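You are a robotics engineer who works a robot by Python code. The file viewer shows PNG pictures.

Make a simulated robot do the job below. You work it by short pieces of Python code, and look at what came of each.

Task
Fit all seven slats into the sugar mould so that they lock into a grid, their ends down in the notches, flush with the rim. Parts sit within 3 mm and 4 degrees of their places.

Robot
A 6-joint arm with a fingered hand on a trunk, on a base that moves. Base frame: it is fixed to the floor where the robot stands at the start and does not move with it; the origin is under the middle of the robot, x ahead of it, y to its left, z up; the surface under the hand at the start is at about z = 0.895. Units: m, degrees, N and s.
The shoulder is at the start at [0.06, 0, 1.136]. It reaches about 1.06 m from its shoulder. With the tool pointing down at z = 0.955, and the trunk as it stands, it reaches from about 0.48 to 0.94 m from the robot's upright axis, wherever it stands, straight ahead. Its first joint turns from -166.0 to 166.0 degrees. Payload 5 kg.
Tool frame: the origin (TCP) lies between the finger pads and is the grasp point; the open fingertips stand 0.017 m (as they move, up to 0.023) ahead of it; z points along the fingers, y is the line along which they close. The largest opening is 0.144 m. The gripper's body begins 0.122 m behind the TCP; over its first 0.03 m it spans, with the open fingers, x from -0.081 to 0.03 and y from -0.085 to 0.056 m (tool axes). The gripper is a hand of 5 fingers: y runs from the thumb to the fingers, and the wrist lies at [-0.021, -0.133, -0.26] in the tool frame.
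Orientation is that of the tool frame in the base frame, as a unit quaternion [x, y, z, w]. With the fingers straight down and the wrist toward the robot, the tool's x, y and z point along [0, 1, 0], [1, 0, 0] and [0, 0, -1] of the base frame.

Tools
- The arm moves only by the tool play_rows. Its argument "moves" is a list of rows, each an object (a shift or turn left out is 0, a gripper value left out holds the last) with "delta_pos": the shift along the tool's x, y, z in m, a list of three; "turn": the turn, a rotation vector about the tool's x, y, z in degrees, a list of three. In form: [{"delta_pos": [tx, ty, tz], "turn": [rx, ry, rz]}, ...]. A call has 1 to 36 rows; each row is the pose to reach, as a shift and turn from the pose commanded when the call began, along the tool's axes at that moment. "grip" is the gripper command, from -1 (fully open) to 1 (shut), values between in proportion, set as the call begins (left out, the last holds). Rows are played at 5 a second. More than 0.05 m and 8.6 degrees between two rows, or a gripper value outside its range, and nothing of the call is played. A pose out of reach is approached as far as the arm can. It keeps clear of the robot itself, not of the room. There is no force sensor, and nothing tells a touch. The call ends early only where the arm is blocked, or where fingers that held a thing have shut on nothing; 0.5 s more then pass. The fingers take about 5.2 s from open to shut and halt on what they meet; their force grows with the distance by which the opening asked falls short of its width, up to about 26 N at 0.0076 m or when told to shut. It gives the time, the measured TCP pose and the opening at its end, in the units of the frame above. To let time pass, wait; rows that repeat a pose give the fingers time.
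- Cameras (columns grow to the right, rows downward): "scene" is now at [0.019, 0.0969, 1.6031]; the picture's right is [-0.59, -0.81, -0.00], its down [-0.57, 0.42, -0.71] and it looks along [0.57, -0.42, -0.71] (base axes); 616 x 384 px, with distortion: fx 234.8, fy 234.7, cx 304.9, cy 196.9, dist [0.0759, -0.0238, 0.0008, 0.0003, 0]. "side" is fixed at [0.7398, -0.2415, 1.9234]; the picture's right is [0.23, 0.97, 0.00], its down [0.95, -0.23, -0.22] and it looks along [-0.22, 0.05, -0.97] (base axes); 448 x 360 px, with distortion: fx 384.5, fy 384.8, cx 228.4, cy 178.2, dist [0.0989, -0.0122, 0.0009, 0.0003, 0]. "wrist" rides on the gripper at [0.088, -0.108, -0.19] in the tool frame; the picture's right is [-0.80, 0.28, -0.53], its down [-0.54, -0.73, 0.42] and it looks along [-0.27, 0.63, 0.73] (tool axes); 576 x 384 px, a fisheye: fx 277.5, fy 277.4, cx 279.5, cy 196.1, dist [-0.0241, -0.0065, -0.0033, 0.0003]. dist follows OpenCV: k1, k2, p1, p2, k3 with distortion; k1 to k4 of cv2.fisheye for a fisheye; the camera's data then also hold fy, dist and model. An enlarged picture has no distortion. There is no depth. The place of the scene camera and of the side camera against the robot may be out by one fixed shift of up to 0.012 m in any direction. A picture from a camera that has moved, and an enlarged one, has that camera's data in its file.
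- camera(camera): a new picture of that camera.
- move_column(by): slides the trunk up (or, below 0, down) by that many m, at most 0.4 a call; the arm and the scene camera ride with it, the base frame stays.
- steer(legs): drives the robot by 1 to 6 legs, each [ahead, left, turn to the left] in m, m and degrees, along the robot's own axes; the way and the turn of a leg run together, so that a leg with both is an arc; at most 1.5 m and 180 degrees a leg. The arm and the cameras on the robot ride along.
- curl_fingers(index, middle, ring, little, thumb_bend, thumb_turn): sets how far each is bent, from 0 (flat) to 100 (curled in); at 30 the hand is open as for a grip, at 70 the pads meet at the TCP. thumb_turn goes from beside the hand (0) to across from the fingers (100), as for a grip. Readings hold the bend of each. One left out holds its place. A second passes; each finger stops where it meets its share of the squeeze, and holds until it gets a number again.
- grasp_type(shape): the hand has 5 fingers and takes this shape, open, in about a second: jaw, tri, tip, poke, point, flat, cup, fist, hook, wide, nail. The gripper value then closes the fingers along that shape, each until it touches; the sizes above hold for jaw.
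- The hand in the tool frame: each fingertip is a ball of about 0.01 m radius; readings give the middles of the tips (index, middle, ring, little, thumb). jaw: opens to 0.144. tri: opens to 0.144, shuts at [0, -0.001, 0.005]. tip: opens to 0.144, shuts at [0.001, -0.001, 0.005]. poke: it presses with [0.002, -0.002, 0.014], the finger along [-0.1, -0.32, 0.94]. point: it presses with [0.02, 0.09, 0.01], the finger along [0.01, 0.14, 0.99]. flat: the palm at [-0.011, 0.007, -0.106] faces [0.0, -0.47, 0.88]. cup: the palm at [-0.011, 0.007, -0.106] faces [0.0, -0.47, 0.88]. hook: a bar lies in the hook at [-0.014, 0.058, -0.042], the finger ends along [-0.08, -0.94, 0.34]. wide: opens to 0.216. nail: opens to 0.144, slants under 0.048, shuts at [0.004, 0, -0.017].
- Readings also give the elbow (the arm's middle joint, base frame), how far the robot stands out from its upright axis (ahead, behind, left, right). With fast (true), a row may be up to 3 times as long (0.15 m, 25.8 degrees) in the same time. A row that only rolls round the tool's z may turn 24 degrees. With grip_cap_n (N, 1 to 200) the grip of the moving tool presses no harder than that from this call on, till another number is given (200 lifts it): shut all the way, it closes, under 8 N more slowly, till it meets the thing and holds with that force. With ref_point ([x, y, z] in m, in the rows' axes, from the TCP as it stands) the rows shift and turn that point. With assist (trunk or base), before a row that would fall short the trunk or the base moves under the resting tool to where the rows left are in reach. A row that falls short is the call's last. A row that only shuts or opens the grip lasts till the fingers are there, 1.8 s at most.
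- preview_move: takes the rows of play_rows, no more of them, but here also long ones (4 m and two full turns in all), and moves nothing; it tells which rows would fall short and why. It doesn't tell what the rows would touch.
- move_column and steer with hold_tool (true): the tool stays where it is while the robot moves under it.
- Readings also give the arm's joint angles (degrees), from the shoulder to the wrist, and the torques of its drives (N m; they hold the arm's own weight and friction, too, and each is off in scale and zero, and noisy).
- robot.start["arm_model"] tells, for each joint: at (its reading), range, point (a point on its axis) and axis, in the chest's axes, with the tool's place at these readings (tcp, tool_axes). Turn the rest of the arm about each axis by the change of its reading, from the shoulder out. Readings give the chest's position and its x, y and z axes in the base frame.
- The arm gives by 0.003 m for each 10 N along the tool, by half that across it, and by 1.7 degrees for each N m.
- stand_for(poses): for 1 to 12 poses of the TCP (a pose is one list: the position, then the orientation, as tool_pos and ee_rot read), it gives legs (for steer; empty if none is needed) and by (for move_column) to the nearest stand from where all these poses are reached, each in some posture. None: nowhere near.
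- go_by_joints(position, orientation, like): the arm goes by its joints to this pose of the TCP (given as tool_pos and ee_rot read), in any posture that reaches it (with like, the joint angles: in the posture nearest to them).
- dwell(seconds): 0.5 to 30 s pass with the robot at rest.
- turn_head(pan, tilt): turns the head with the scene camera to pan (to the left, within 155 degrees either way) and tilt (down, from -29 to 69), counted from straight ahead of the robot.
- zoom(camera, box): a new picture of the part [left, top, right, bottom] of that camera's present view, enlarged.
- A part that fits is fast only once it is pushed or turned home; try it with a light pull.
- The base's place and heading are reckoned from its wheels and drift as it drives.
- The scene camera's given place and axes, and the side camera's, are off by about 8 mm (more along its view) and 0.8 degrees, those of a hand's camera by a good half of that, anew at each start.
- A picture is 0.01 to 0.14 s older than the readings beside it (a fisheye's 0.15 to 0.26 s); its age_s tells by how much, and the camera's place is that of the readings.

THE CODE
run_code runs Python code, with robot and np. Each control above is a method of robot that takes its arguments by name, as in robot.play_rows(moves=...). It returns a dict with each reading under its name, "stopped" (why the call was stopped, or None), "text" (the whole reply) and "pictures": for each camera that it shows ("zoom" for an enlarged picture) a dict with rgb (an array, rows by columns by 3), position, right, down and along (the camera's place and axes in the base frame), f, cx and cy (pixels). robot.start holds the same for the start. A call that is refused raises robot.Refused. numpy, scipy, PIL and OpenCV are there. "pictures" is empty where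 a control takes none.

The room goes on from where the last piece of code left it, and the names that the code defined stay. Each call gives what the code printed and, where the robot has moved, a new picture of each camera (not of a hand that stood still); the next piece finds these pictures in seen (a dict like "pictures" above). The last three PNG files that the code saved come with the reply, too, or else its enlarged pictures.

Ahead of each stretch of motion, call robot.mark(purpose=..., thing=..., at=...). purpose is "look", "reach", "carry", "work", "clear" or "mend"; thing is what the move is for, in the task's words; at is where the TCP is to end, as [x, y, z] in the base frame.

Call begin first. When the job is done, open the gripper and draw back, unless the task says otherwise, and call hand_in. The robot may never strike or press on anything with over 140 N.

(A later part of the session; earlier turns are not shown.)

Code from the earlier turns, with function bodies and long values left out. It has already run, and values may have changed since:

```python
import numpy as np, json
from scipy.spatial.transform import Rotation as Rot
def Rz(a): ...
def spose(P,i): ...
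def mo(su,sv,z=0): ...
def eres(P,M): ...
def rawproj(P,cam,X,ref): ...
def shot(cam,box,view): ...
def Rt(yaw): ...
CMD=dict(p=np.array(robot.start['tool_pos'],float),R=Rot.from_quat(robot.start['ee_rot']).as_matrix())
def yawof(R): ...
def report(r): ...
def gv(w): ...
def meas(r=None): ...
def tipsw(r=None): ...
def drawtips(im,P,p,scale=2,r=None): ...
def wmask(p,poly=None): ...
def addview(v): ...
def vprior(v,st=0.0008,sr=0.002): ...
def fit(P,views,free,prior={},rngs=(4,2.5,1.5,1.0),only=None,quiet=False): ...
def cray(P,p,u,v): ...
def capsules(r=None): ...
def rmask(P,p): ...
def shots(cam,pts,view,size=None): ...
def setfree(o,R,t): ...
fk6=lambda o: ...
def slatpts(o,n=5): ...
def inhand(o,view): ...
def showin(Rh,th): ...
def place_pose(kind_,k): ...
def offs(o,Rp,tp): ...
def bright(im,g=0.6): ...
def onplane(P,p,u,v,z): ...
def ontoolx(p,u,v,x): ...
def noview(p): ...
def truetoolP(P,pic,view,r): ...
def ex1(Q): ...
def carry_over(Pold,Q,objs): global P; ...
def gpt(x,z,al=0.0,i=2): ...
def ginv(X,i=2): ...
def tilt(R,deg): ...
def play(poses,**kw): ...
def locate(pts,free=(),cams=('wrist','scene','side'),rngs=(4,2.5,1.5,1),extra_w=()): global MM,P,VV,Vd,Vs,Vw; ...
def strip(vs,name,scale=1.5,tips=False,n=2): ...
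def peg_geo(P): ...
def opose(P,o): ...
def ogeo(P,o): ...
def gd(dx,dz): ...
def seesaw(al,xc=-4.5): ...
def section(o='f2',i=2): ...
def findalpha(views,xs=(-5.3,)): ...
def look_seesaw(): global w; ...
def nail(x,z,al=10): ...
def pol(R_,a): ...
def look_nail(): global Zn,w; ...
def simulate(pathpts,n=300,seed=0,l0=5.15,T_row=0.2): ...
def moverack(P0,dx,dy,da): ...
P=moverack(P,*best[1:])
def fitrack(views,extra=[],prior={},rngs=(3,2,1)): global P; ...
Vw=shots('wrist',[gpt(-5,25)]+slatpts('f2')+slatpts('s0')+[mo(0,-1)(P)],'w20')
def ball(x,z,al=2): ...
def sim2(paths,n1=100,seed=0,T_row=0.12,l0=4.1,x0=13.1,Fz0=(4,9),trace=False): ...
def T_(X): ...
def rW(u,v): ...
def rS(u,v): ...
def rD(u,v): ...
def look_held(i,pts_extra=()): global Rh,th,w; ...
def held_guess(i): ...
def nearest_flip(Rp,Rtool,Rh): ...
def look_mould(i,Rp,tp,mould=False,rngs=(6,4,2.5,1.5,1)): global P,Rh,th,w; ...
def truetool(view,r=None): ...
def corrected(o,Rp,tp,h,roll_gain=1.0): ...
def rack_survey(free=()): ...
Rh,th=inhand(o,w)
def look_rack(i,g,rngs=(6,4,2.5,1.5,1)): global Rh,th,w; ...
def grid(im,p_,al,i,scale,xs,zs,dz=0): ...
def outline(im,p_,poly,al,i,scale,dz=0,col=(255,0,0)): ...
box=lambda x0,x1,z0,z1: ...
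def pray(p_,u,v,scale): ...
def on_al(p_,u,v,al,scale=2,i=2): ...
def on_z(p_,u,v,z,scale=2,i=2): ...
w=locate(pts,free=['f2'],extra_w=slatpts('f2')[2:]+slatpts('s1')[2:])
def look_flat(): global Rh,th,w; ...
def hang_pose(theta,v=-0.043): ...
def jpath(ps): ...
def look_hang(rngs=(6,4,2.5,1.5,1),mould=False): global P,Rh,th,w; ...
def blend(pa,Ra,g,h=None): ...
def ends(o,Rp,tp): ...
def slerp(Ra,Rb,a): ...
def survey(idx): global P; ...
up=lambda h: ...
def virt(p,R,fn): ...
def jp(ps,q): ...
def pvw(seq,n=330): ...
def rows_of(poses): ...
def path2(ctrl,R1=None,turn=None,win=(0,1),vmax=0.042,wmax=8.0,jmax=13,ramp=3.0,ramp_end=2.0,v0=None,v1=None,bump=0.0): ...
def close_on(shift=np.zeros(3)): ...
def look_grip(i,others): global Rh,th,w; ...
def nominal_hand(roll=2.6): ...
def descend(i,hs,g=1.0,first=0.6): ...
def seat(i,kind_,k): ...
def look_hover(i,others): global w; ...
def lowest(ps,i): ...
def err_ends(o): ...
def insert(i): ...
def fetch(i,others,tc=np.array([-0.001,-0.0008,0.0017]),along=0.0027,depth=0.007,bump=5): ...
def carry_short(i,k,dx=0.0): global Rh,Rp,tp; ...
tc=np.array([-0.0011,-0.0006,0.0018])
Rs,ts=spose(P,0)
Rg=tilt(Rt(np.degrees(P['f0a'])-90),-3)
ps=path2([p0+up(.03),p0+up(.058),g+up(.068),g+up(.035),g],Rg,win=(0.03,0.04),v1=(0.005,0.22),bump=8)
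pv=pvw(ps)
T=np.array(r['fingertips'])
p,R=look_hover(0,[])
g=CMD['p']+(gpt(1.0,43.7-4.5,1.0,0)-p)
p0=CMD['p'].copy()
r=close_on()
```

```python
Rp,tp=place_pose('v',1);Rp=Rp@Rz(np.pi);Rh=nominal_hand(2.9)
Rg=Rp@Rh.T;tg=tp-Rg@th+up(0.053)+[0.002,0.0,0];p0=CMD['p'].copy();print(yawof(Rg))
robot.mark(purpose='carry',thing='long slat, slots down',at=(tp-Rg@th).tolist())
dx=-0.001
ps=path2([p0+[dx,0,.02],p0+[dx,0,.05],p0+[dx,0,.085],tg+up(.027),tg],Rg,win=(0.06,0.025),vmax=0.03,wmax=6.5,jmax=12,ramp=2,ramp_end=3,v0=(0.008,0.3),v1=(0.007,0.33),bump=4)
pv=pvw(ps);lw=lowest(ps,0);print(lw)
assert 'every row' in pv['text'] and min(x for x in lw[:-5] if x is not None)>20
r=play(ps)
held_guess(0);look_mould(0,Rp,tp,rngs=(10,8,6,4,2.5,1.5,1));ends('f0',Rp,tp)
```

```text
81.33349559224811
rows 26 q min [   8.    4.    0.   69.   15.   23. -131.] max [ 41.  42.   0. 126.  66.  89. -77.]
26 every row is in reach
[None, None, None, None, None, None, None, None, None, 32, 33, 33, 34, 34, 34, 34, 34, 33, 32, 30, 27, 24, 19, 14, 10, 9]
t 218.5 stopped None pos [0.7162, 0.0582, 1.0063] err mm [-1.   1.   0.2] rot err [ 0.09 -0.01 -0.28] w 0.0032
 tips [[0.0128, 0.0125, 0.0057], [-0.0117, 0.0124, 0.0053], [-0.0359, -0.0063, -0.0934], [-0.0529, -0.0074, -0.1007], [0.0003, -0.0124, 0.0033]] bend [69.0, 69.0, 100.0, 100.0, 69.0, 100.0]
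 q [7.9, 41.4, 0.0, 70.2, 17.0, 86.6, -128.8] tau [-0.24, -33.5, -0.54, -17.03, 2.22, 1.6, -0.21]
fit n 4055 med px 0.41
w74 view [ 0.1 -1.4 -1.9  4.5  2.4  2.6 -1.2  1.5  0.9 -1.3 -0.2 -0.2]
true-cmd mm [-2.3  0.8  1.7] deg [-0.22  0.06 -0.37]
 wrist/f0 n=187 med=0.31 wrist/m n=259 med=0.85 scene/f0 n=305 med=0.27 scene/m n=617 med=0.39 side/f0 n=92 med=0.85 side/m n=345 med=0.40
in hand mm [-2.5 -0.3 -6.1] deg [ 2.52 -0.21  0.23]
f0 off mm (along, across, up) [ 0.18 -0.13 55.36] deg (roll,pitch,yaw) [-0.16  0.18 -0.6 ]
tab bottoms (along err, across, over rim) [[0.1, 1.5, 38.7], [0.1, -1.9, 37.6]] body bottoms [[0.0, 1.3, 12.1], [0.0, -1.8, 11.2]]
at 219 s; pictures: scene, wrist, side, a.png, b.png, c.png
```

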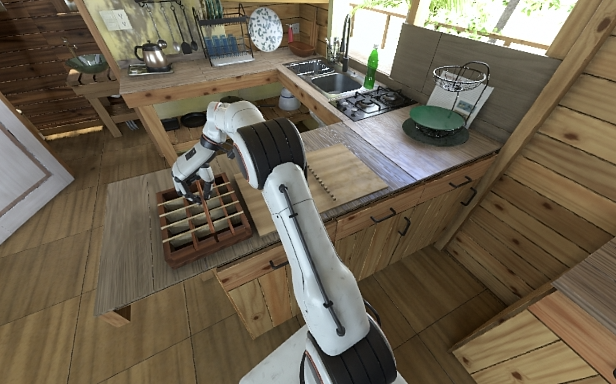

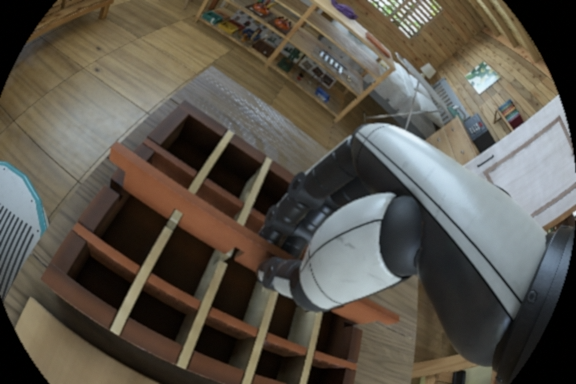

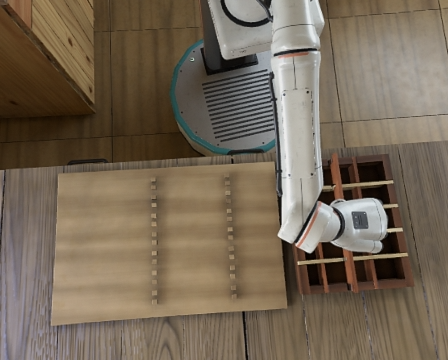

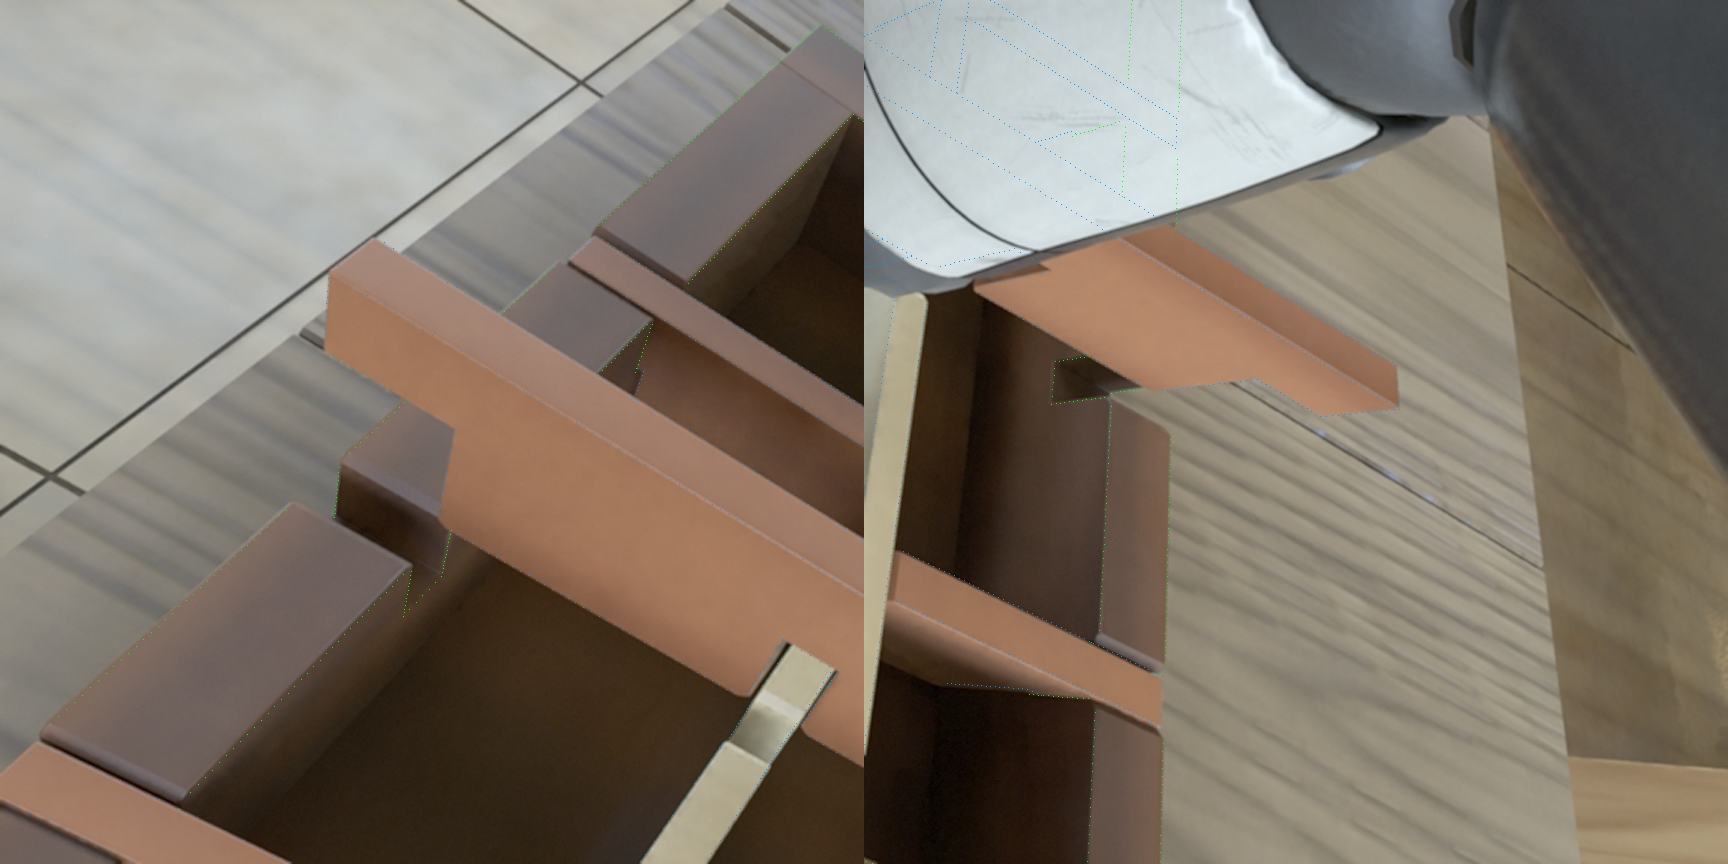

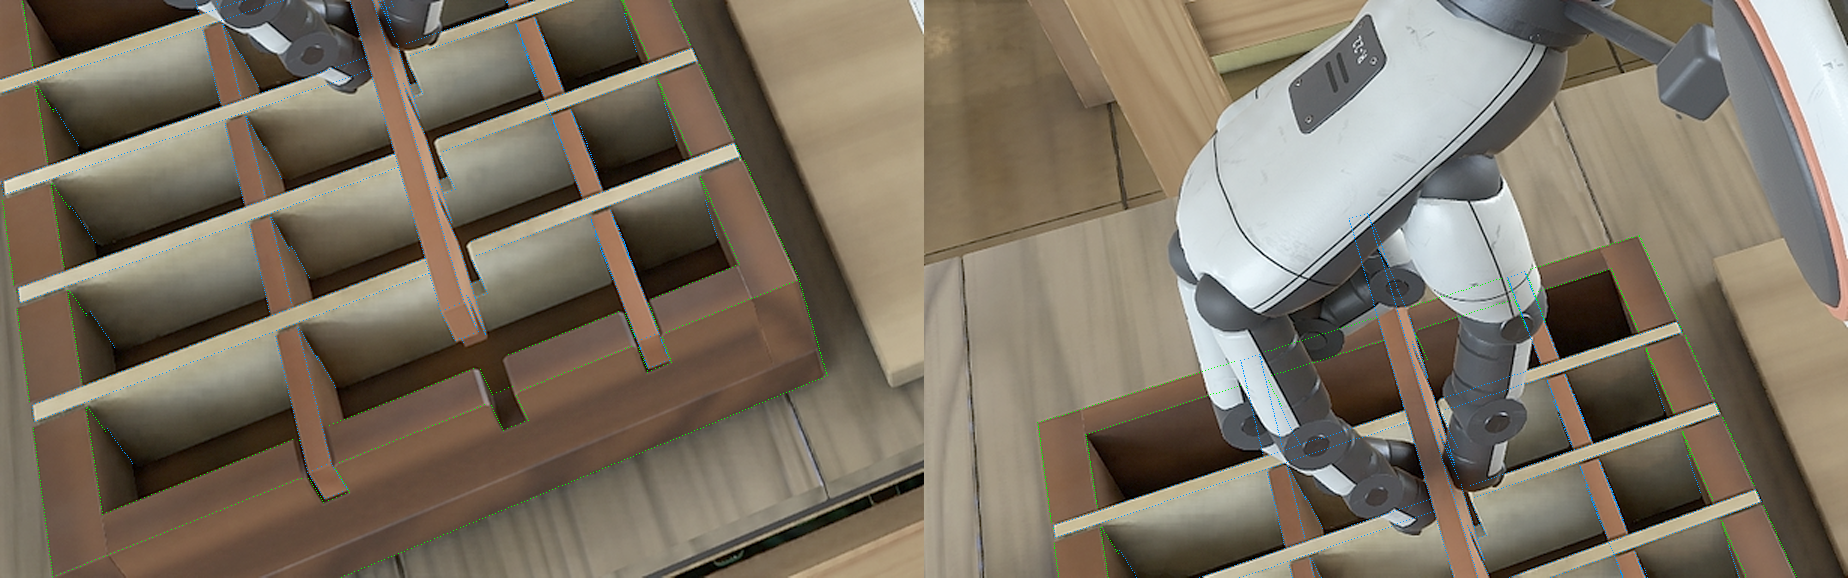

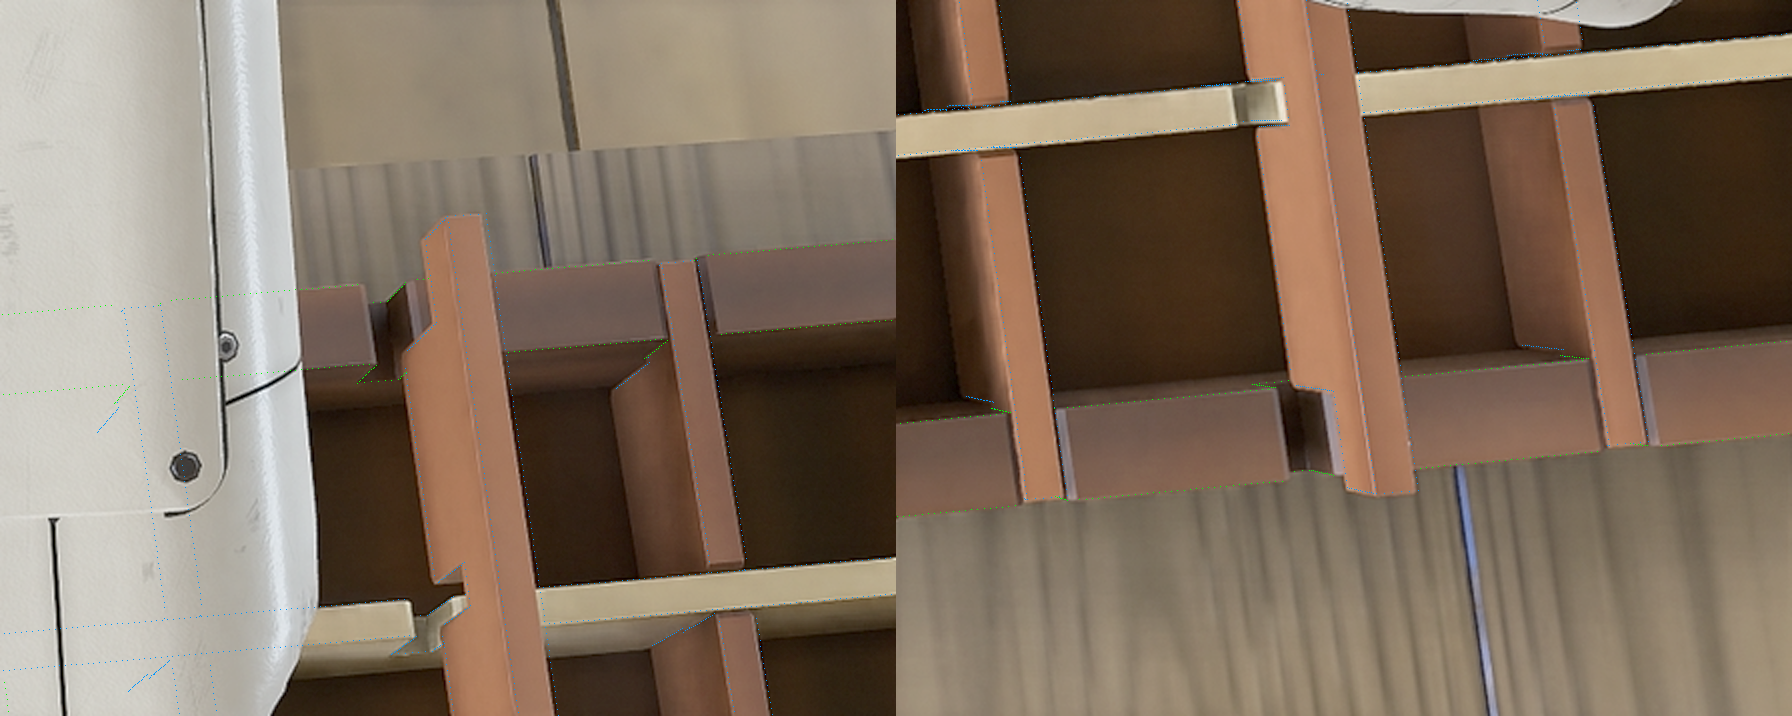

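```python
r=descend(0,(53.5,50.5,47,44,40,35,30,26.5,25,24.6),g=0.9)
held_guess(0);look_mould(0,Rp,tp);ends('f0',Rp,tp)
```

```text
t 221.6 stopped None pos [0.7174, 0.0563, 0.9762] err mm [ 0.1 -0.7  0.9] rot err [ 0.09 -0.09 -0.02] w 0.0033
 tips [[0.0128, 0.0125, 0.0057], [-0.0117, 0.0124, 0.0053], [-0.0359, -0.0063, -0.0934], [-0.0529, -0.0074, -0.1007], [0.0003, -0.0124, 0.0033]] bend [69.0, 69.0, 100.0, 100.0, 69.0, 100.0]
 q [8.0, 43.7, 0.0, 70.6, 18.0, 85.0, -130.8] tau [0.45, -34.51, -0.28, -16.48, 2.21, 1.63, -0.19]
fit n 3743 med px 0.42
w75 view [ 0.5 -1.1 -1.2  3.7  0.6  0.1 -1.3  1.5  0.3 -1.1 -0.5 -0.6]
true-cmd mm [-2.5  0.3  2. ] deg [-0.06 -0.06  0.11]
 wrist/f0 n=166 med=0.59 wrist/m n=242 med=1.12 scene/f0 n=224 med=0.33 scene/m n=621 med=0.42 side/f0 n=101 med=0.60 side/m n=328 med=0.37
in hand mm [-2.9 -1.3 -8.2] deg [ 2.28 -0.47 -0.38]
f0 off mm (along, across, up) [-0.2   1.71 26.96] deg (roll,pitch,yaw) [-0.43  0.38  1.02]
tab bottoms (along err, across, over rim) [[-0.3, -1.3, 10.8], [-0.3, 4.5, 8.7]] body bottoms [[-0.5, -1.2, -15.7], [-0.5, 4.0, -17.7]]
at 222 s; pictures: scene, wrist, side, a.png, b.png, c.png
```

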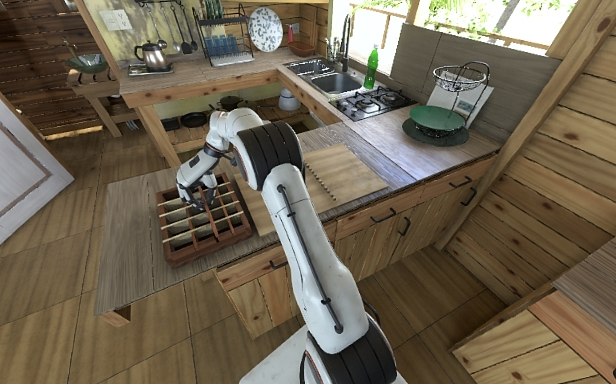

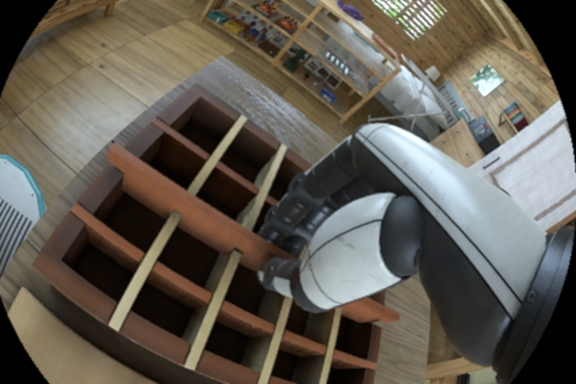

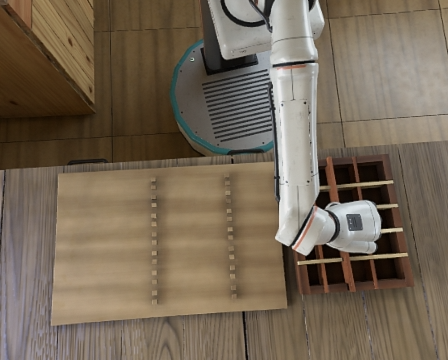

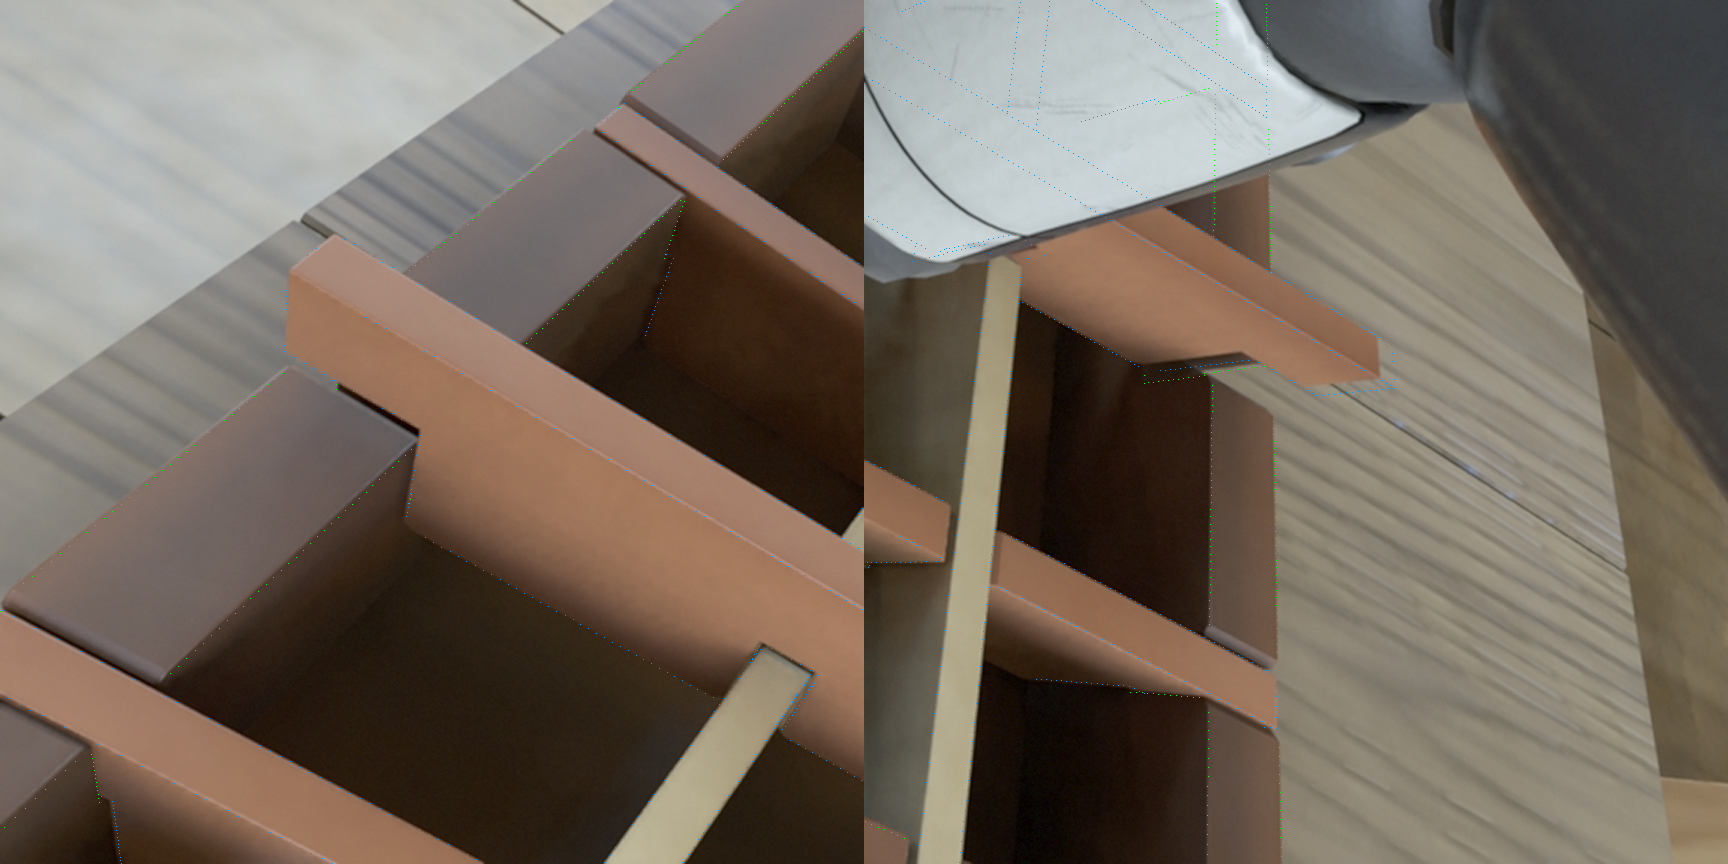

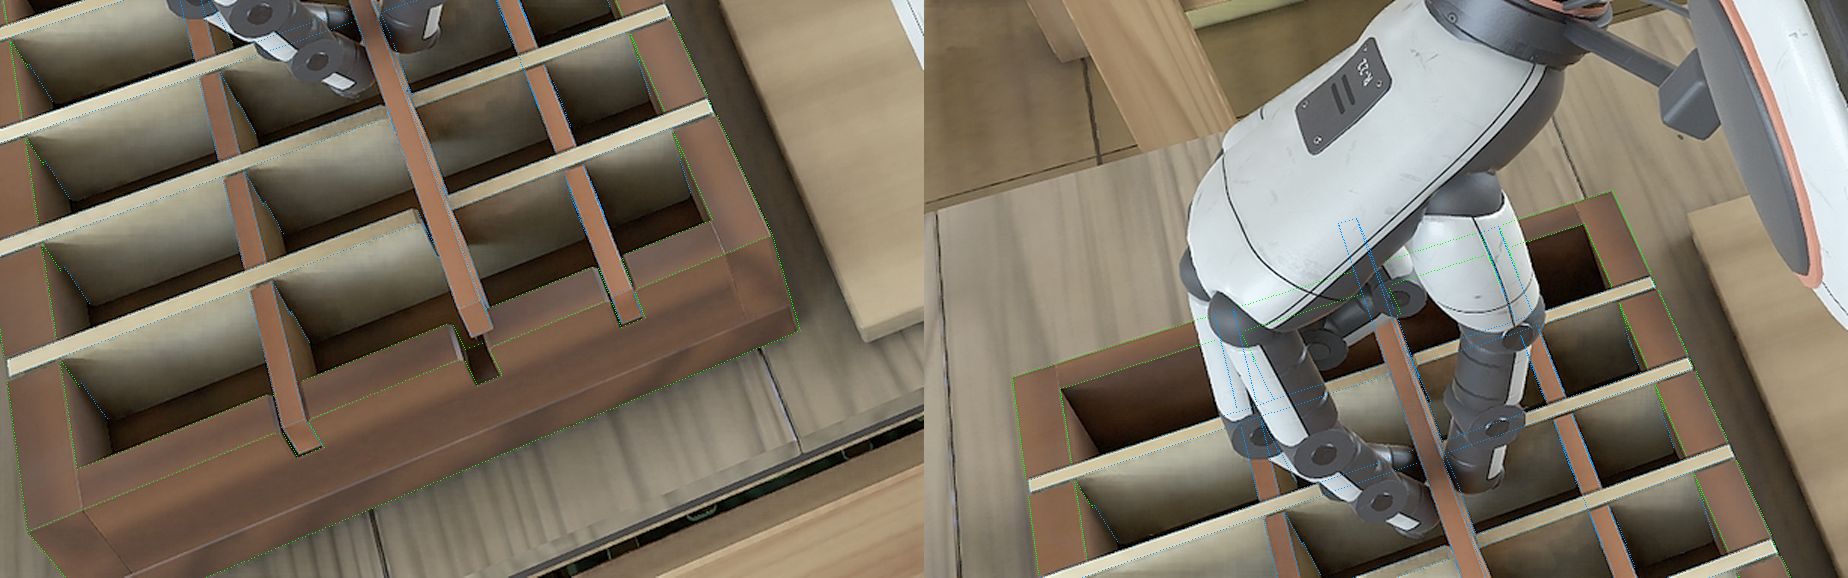

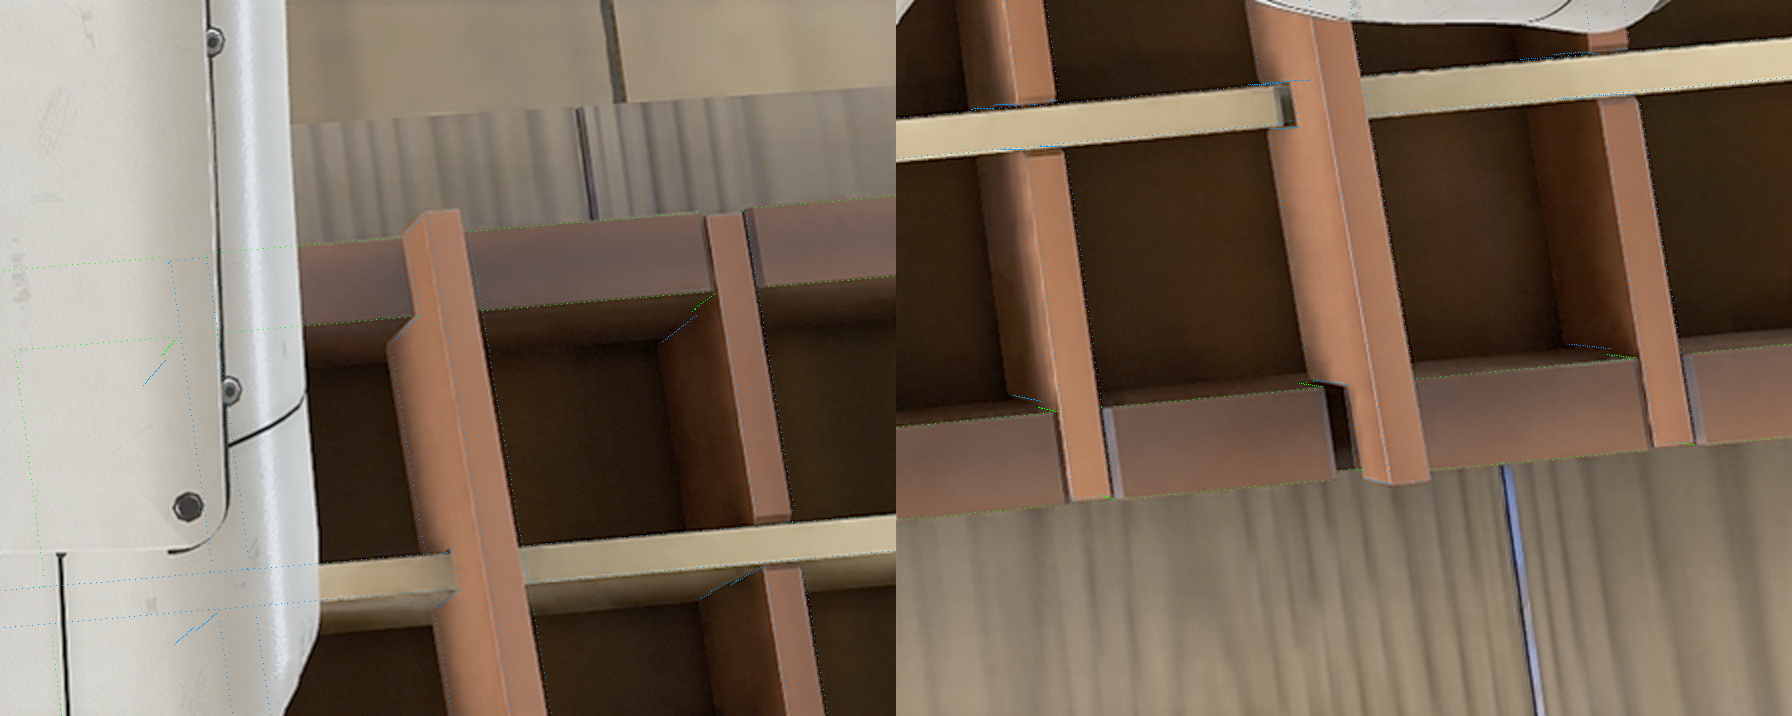

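```python
s='sc'+w[1:];Pbad=dict(P)
extra=[shot('side',[325,150,370,186],'side'),shot('side',[332,262,377,298],'side')]
ref=robot.camera(camera='scene')['pictures']['scene']
u,v=rawproj(P,'scene',mo(-0.9,-0.15)(P),ref)[0];extra.append(shot('scene',[u-24,v-18,u+24,v+12],s))
p,R=truetool(w);res=[]
for dyaw in(-0.8,0,0.8):
  for dz_ in(-0.0055,-0.007):
    P=dict(Pbad)
    setfree('f0',R@Rot.from_rotvec(np.radians([2.5,-0.2,dyaw])).as_matrix()@np.diag([1,-1,-1.]),p+R@np.array([-0.0025,-0.0003,dz_]))
    P,M,sd=fit(P,VV+extra,fk6('f0'),{},rngs=(7,5,3,2,1.5),only=['f0'],quiet=True)
    d={c:np.concatenate([m['d'] for m in M if m['p']['cam']==c]) for c in('wrist','scene','side')}
    print(dyaw,dz_,{c:(len(x),round(float(np.median(np.abs(x))),2)) for c,x in d.items()});offs('f0',Rp,tp)
    res.append((sum((np.abs(x)<0.6).sum() for x in d.values()),dict(P)))
P=max(res,key=lambda x:x[0])[1]
placed=[f'f{i}' for i in(1,2,3,4,5,6)];ks=[o+k for o in placed for k in 'xy']
P,M,sd=fit(P,VV+extra,addview(w)+addview(s)+fk6('f0')+['mx','my','myaw']+ks,{**vprior(w,0.003,0.006),**vprior(s,0.001,0.002),**{k:(P[k],0.001) for k in ks}},rngs=(2.5,1.5,1))
print([round(P[k],4) for k in('mx','my','myaw')]);Rp,tp=place_pose('v',1);Rp=Rp@Rz(np.pi)
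Rh,th=inhand('f0',w);showin(Rh,th);offs('f0',Rp,tp);ends('f0',Rp,tp)
for i,k in((6,0),(1,1),(3,2),(4,3)): offs(f'f{i}',*place_pose('u',k))
strip(Vw,'a.png',1.5);strip(extra[2:],'b.png',2);strip(extra,'c.png',2)
```

```text
-0.8 -0.0055 {'wrist': (167, 0.74), 'scene': (315, 0.8), 'side': (204, 0.79)}
f0 off mm (along, across, up) [-0.13  2.03 27.58] deg (roll,pitch,yaw) [-0.45  0.55  0.96]
-0.8 -0.007 {'wrist': (166, 0.72), 'scene': (317, 0.83), 'side': (204, 0.8)}
f0 off mm (along, across, up) [-0.13  2.03 27.58] deg (roll,pitch,yaw) [-0.44  0.55  0.96]
0 -0.0055 {'wrist': (167, 0.74), 'scene': (315, 0.8), 'side': (204, 0.79)}
f0 off mm (along, across, up) [-0.13  2.03 27.58] deg (roll,pitch,yaw) [-0.45  0.55  0.96]
0 -0.007 {'wrist': (169, 0.72), 'scene': (315, 0.79), 'side': (204, 0.78)}
f0 off mm (along, across, up) [-0.14  2.02 27.57] deg (roll,pitch,yaw) [-0.44  0.55  0.96]
0.8 -0.0055 {'wrist': (169, 0.7), 'scene': (315, 0.8), 'side': (204, 0.79)}
f0 off mm (along, across, up) [-0.14  2.03 27.57] deg (roll,pitch,yaw) [-0.45  0.55  0.96]
0.8 -0.007 {'wrist': (167, 0.74), 'scene': (315, 0.8), 'side': (204, 0.79)}
f0 off mm (along, across, up) [-0.13  2.03 27.58] deg (roll,pitch,yaw) [-0.45  0.55  0.96]
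fit n 4281 med px 0.28
[np.float64(0.7204), np.float64(0.0767), np.float64(-0.1512)]
in hand mm [-2.8 -0.9 -7.6] deg [ 2.66 -0.37 -0.49]
f0 off mm (along, across, up) [-0.41  1.89 26.41] deg (roll,pitch,yaw) [-0.22  0.3   1.17]
tab bottoms (along err, across, over rim) [[-0.5, -1.5, 10.0], [-0.5, 5.2, 8.3]] body bottoms [[-0.6, -1.2, -16.5], [-0.7, 4.7, -18.0]]
f6 off mm (along, across, up) [-0.54 -0.37  0.3 ] deg (roll,pitch,yaw) [ 0.  0. -0.]
f1 off mm (along, across, up) [-0.81 -0.25  0.05] deg (roll,pitch,yaw) [-0.1  -0.02  0.  ]
f3 off mm (along, across, up) [-0.59 -0.05  0.3 ] deg (roll,pitch,yaw) [ 0.  0. -0.]
f4 off mm (along, across, up) [-0.64 -0.51  0.3 ] deg (roll,pitch,yaw) [ 0.  0. -0.]
at 222 s; pictures: a.png, b.png, c.png
```

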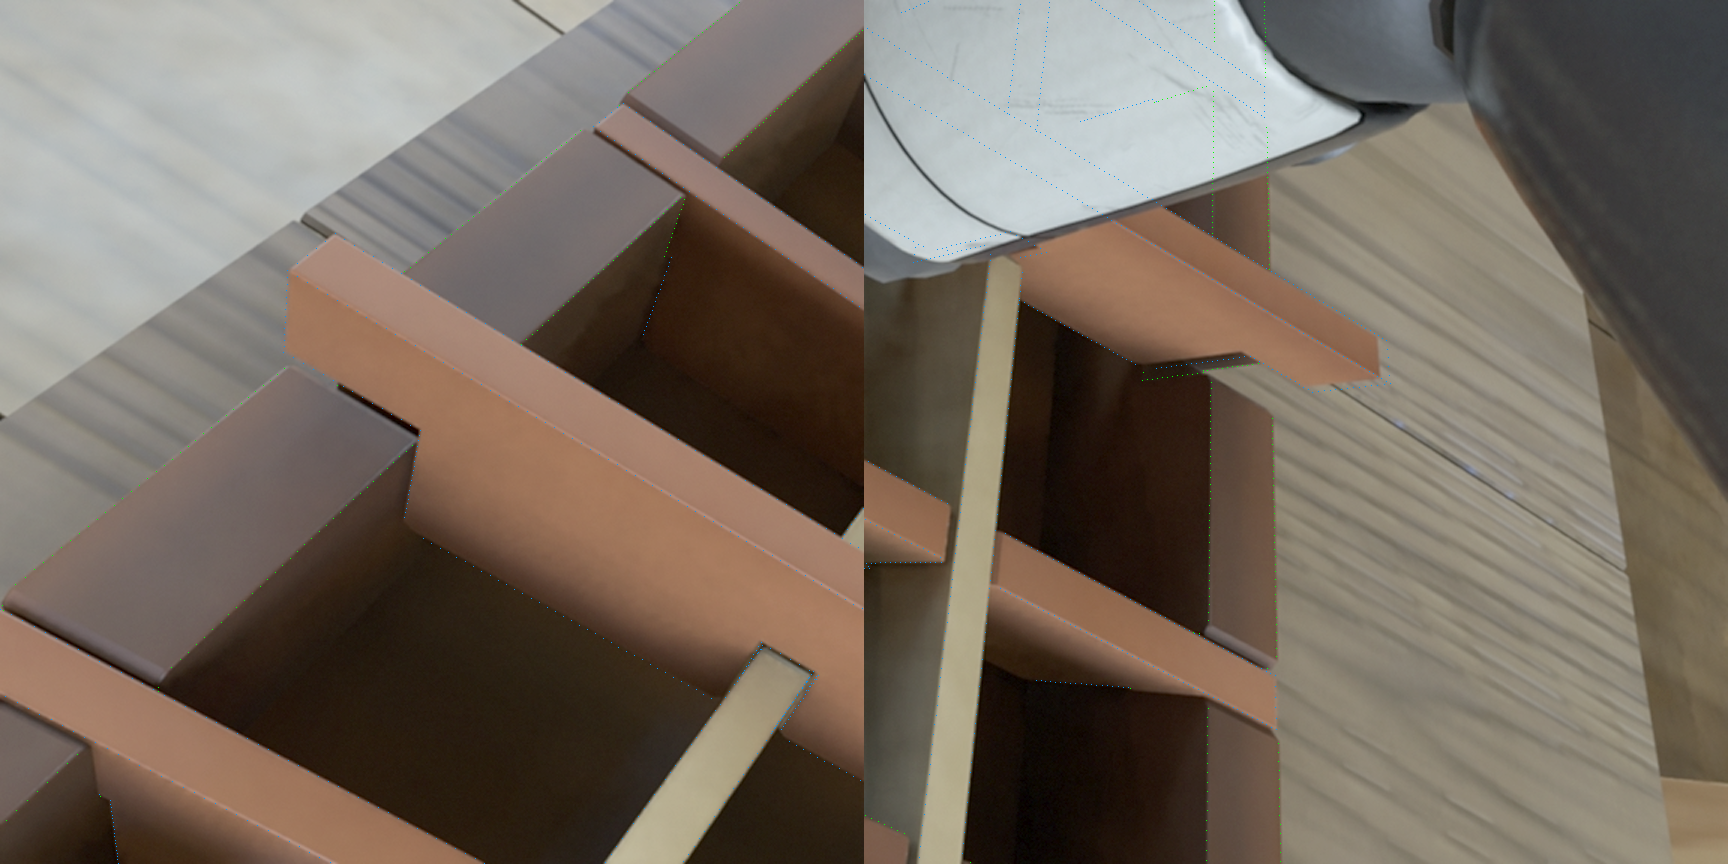

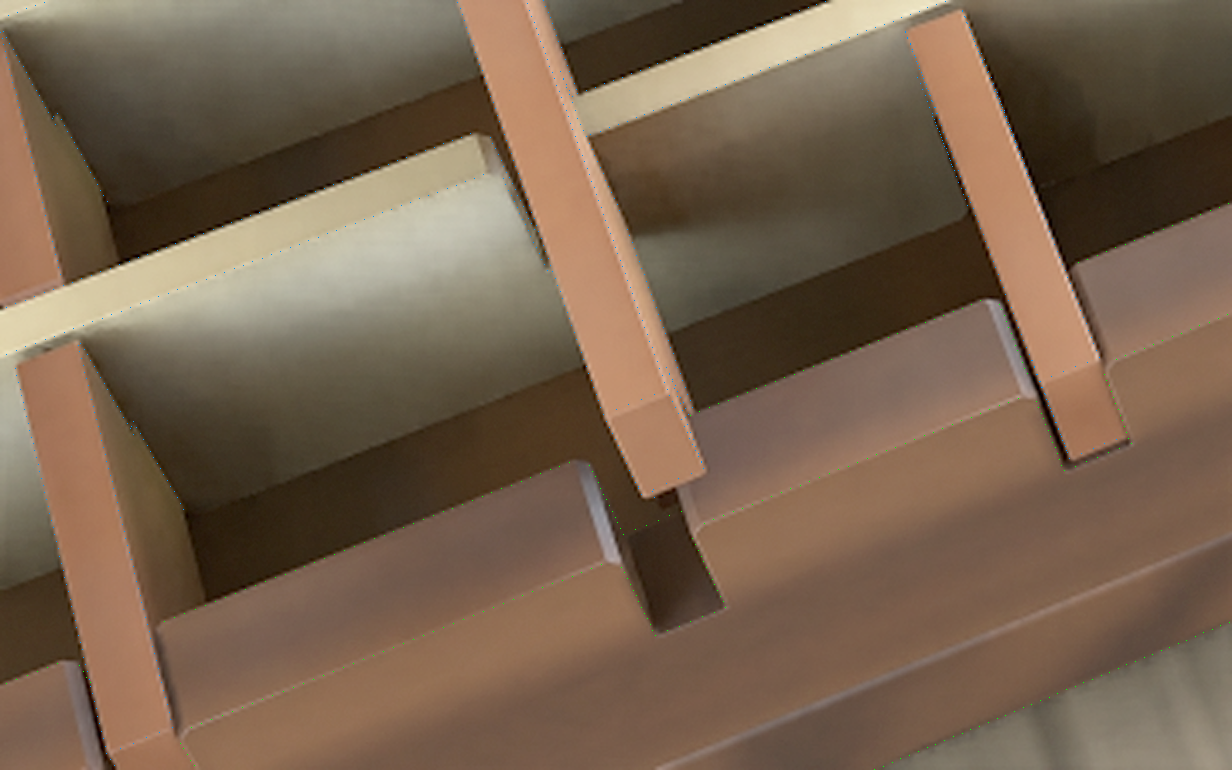

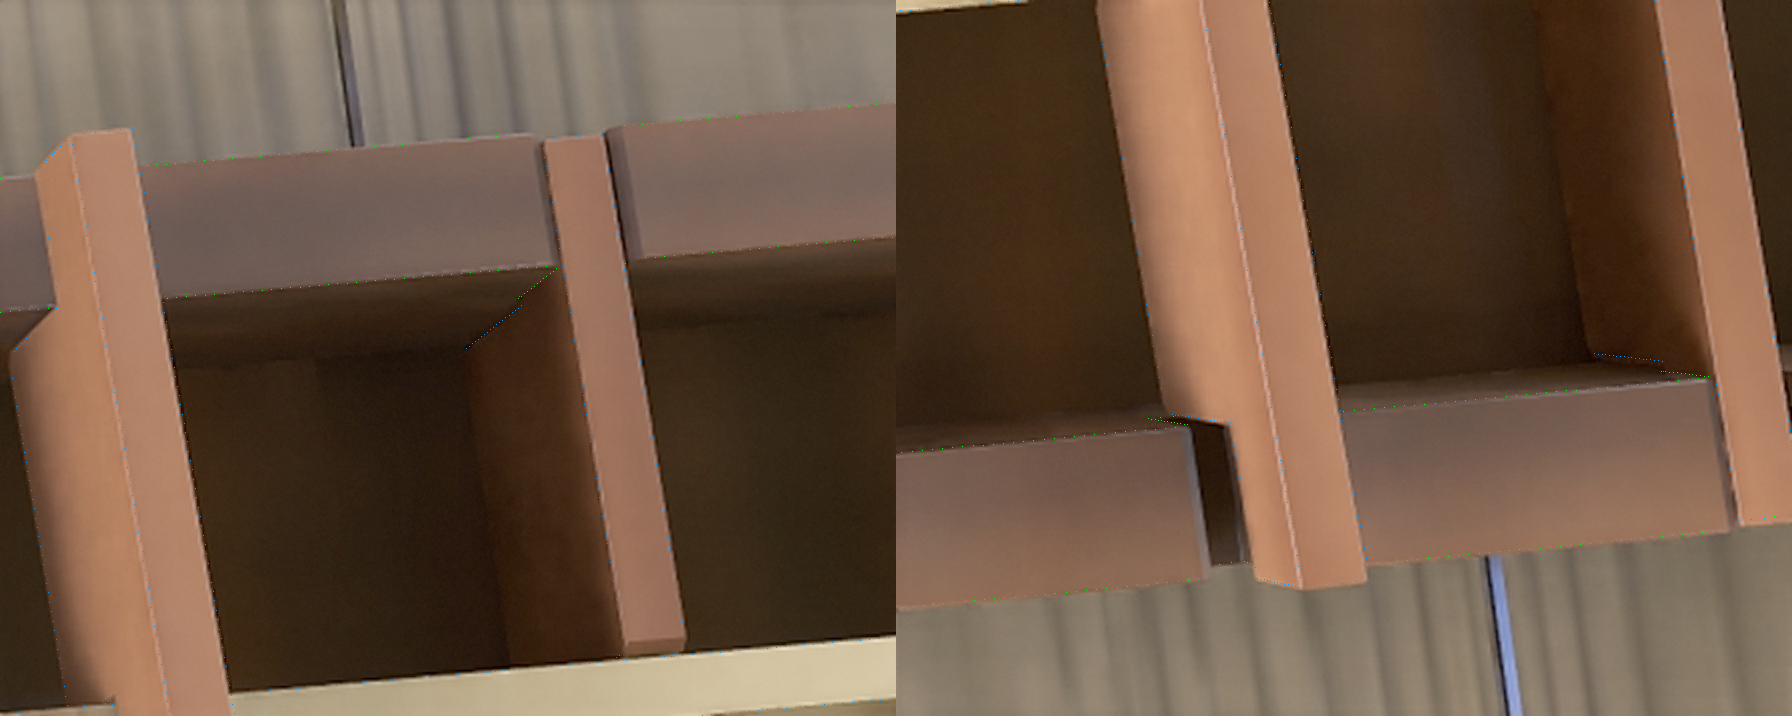

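```python
tp0=tp.copy();tp=tp0+Rp[:,1]*0.0004-Rp[:,0]*0.0002
pa_,Ra_=blend(*corrected('f0',Rp,tp,0),0.9);p0,R0_=CMD['p'].copy(),CMD['R'].copy();ps=[]
for a,h in((0.3,26.2),(0.75,25.6),(1,25),(1,24.6)):
    q=p0+(pa_-p0)*a;q[2]=pa_[2]+h/1000;ps.append((q,slerp(R0_,Ra_,a)))
r=play(ps)
held_guess(0);look_mould(0,Rp,tp0);ends('f0',Rp,tp0)
```

```text
t 222.7 stopped None pos [0.7155, 0.0582, 0.9738] err mm [-1.9 -0.2  0.3] rot err [-0.06  0.01 -0.11] w 0.0033
 tips [[0.0128, 0.0125, 0.0057], [-0.0117, 0.0124, 0.0053], [-0.0359, -0.0063, -0.0934], [-0.0529, -0.0074, -0.1007], [0.0003, -0.0124, 0.0033]] bend [69.0, 69.0, 100.0, 100.0, 69.0, 100.0]
 q [7.7, 43.4, 0.0, 71.4, 18.3, 83.6, -129.1] tau [-0.95, -34.57, -0.57, -16.0, 2.23, 1.45, -0.18]
fit n 3666 med px 0.3
w76 view [ 1.2 -0.4 -3.3 -0.3  1.3  0.5 -0.3 -0.9 -0.5  0.7 -0.4  0.3]
true-cmd mm [-2.5 -1.6  2.4] deg [-0.18  0.22 -0.06]
 wrist/f0 n=163 med=0.40 wrist/m n=228 med=0.48 scene/f0 n=255 med=0.26 scene/m n=601 med=0.28 side/f0 n=91 med=0.37 side/m n=312 med=0.32
in hand mm [-2.3  0.1 -6.1] deg [ 2.66 -0.38 -0.64]
f0 off mm (along, across, up) [ 0.15  0.72 23.44] deg (roll,pitch,yaw) [ 0.31 -0.22  0.06]
tab bottoms (along err, across, over rim) [[0.2, 0.6, 5.6], [0.2, 1.0, 6.9]] body bottoms [[0.3, 0.8, -20.8], [0.3, 1.1, -19.7]]
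at 223 s; pictures: scene, wrist, side, a.png, b.png, c.png
```

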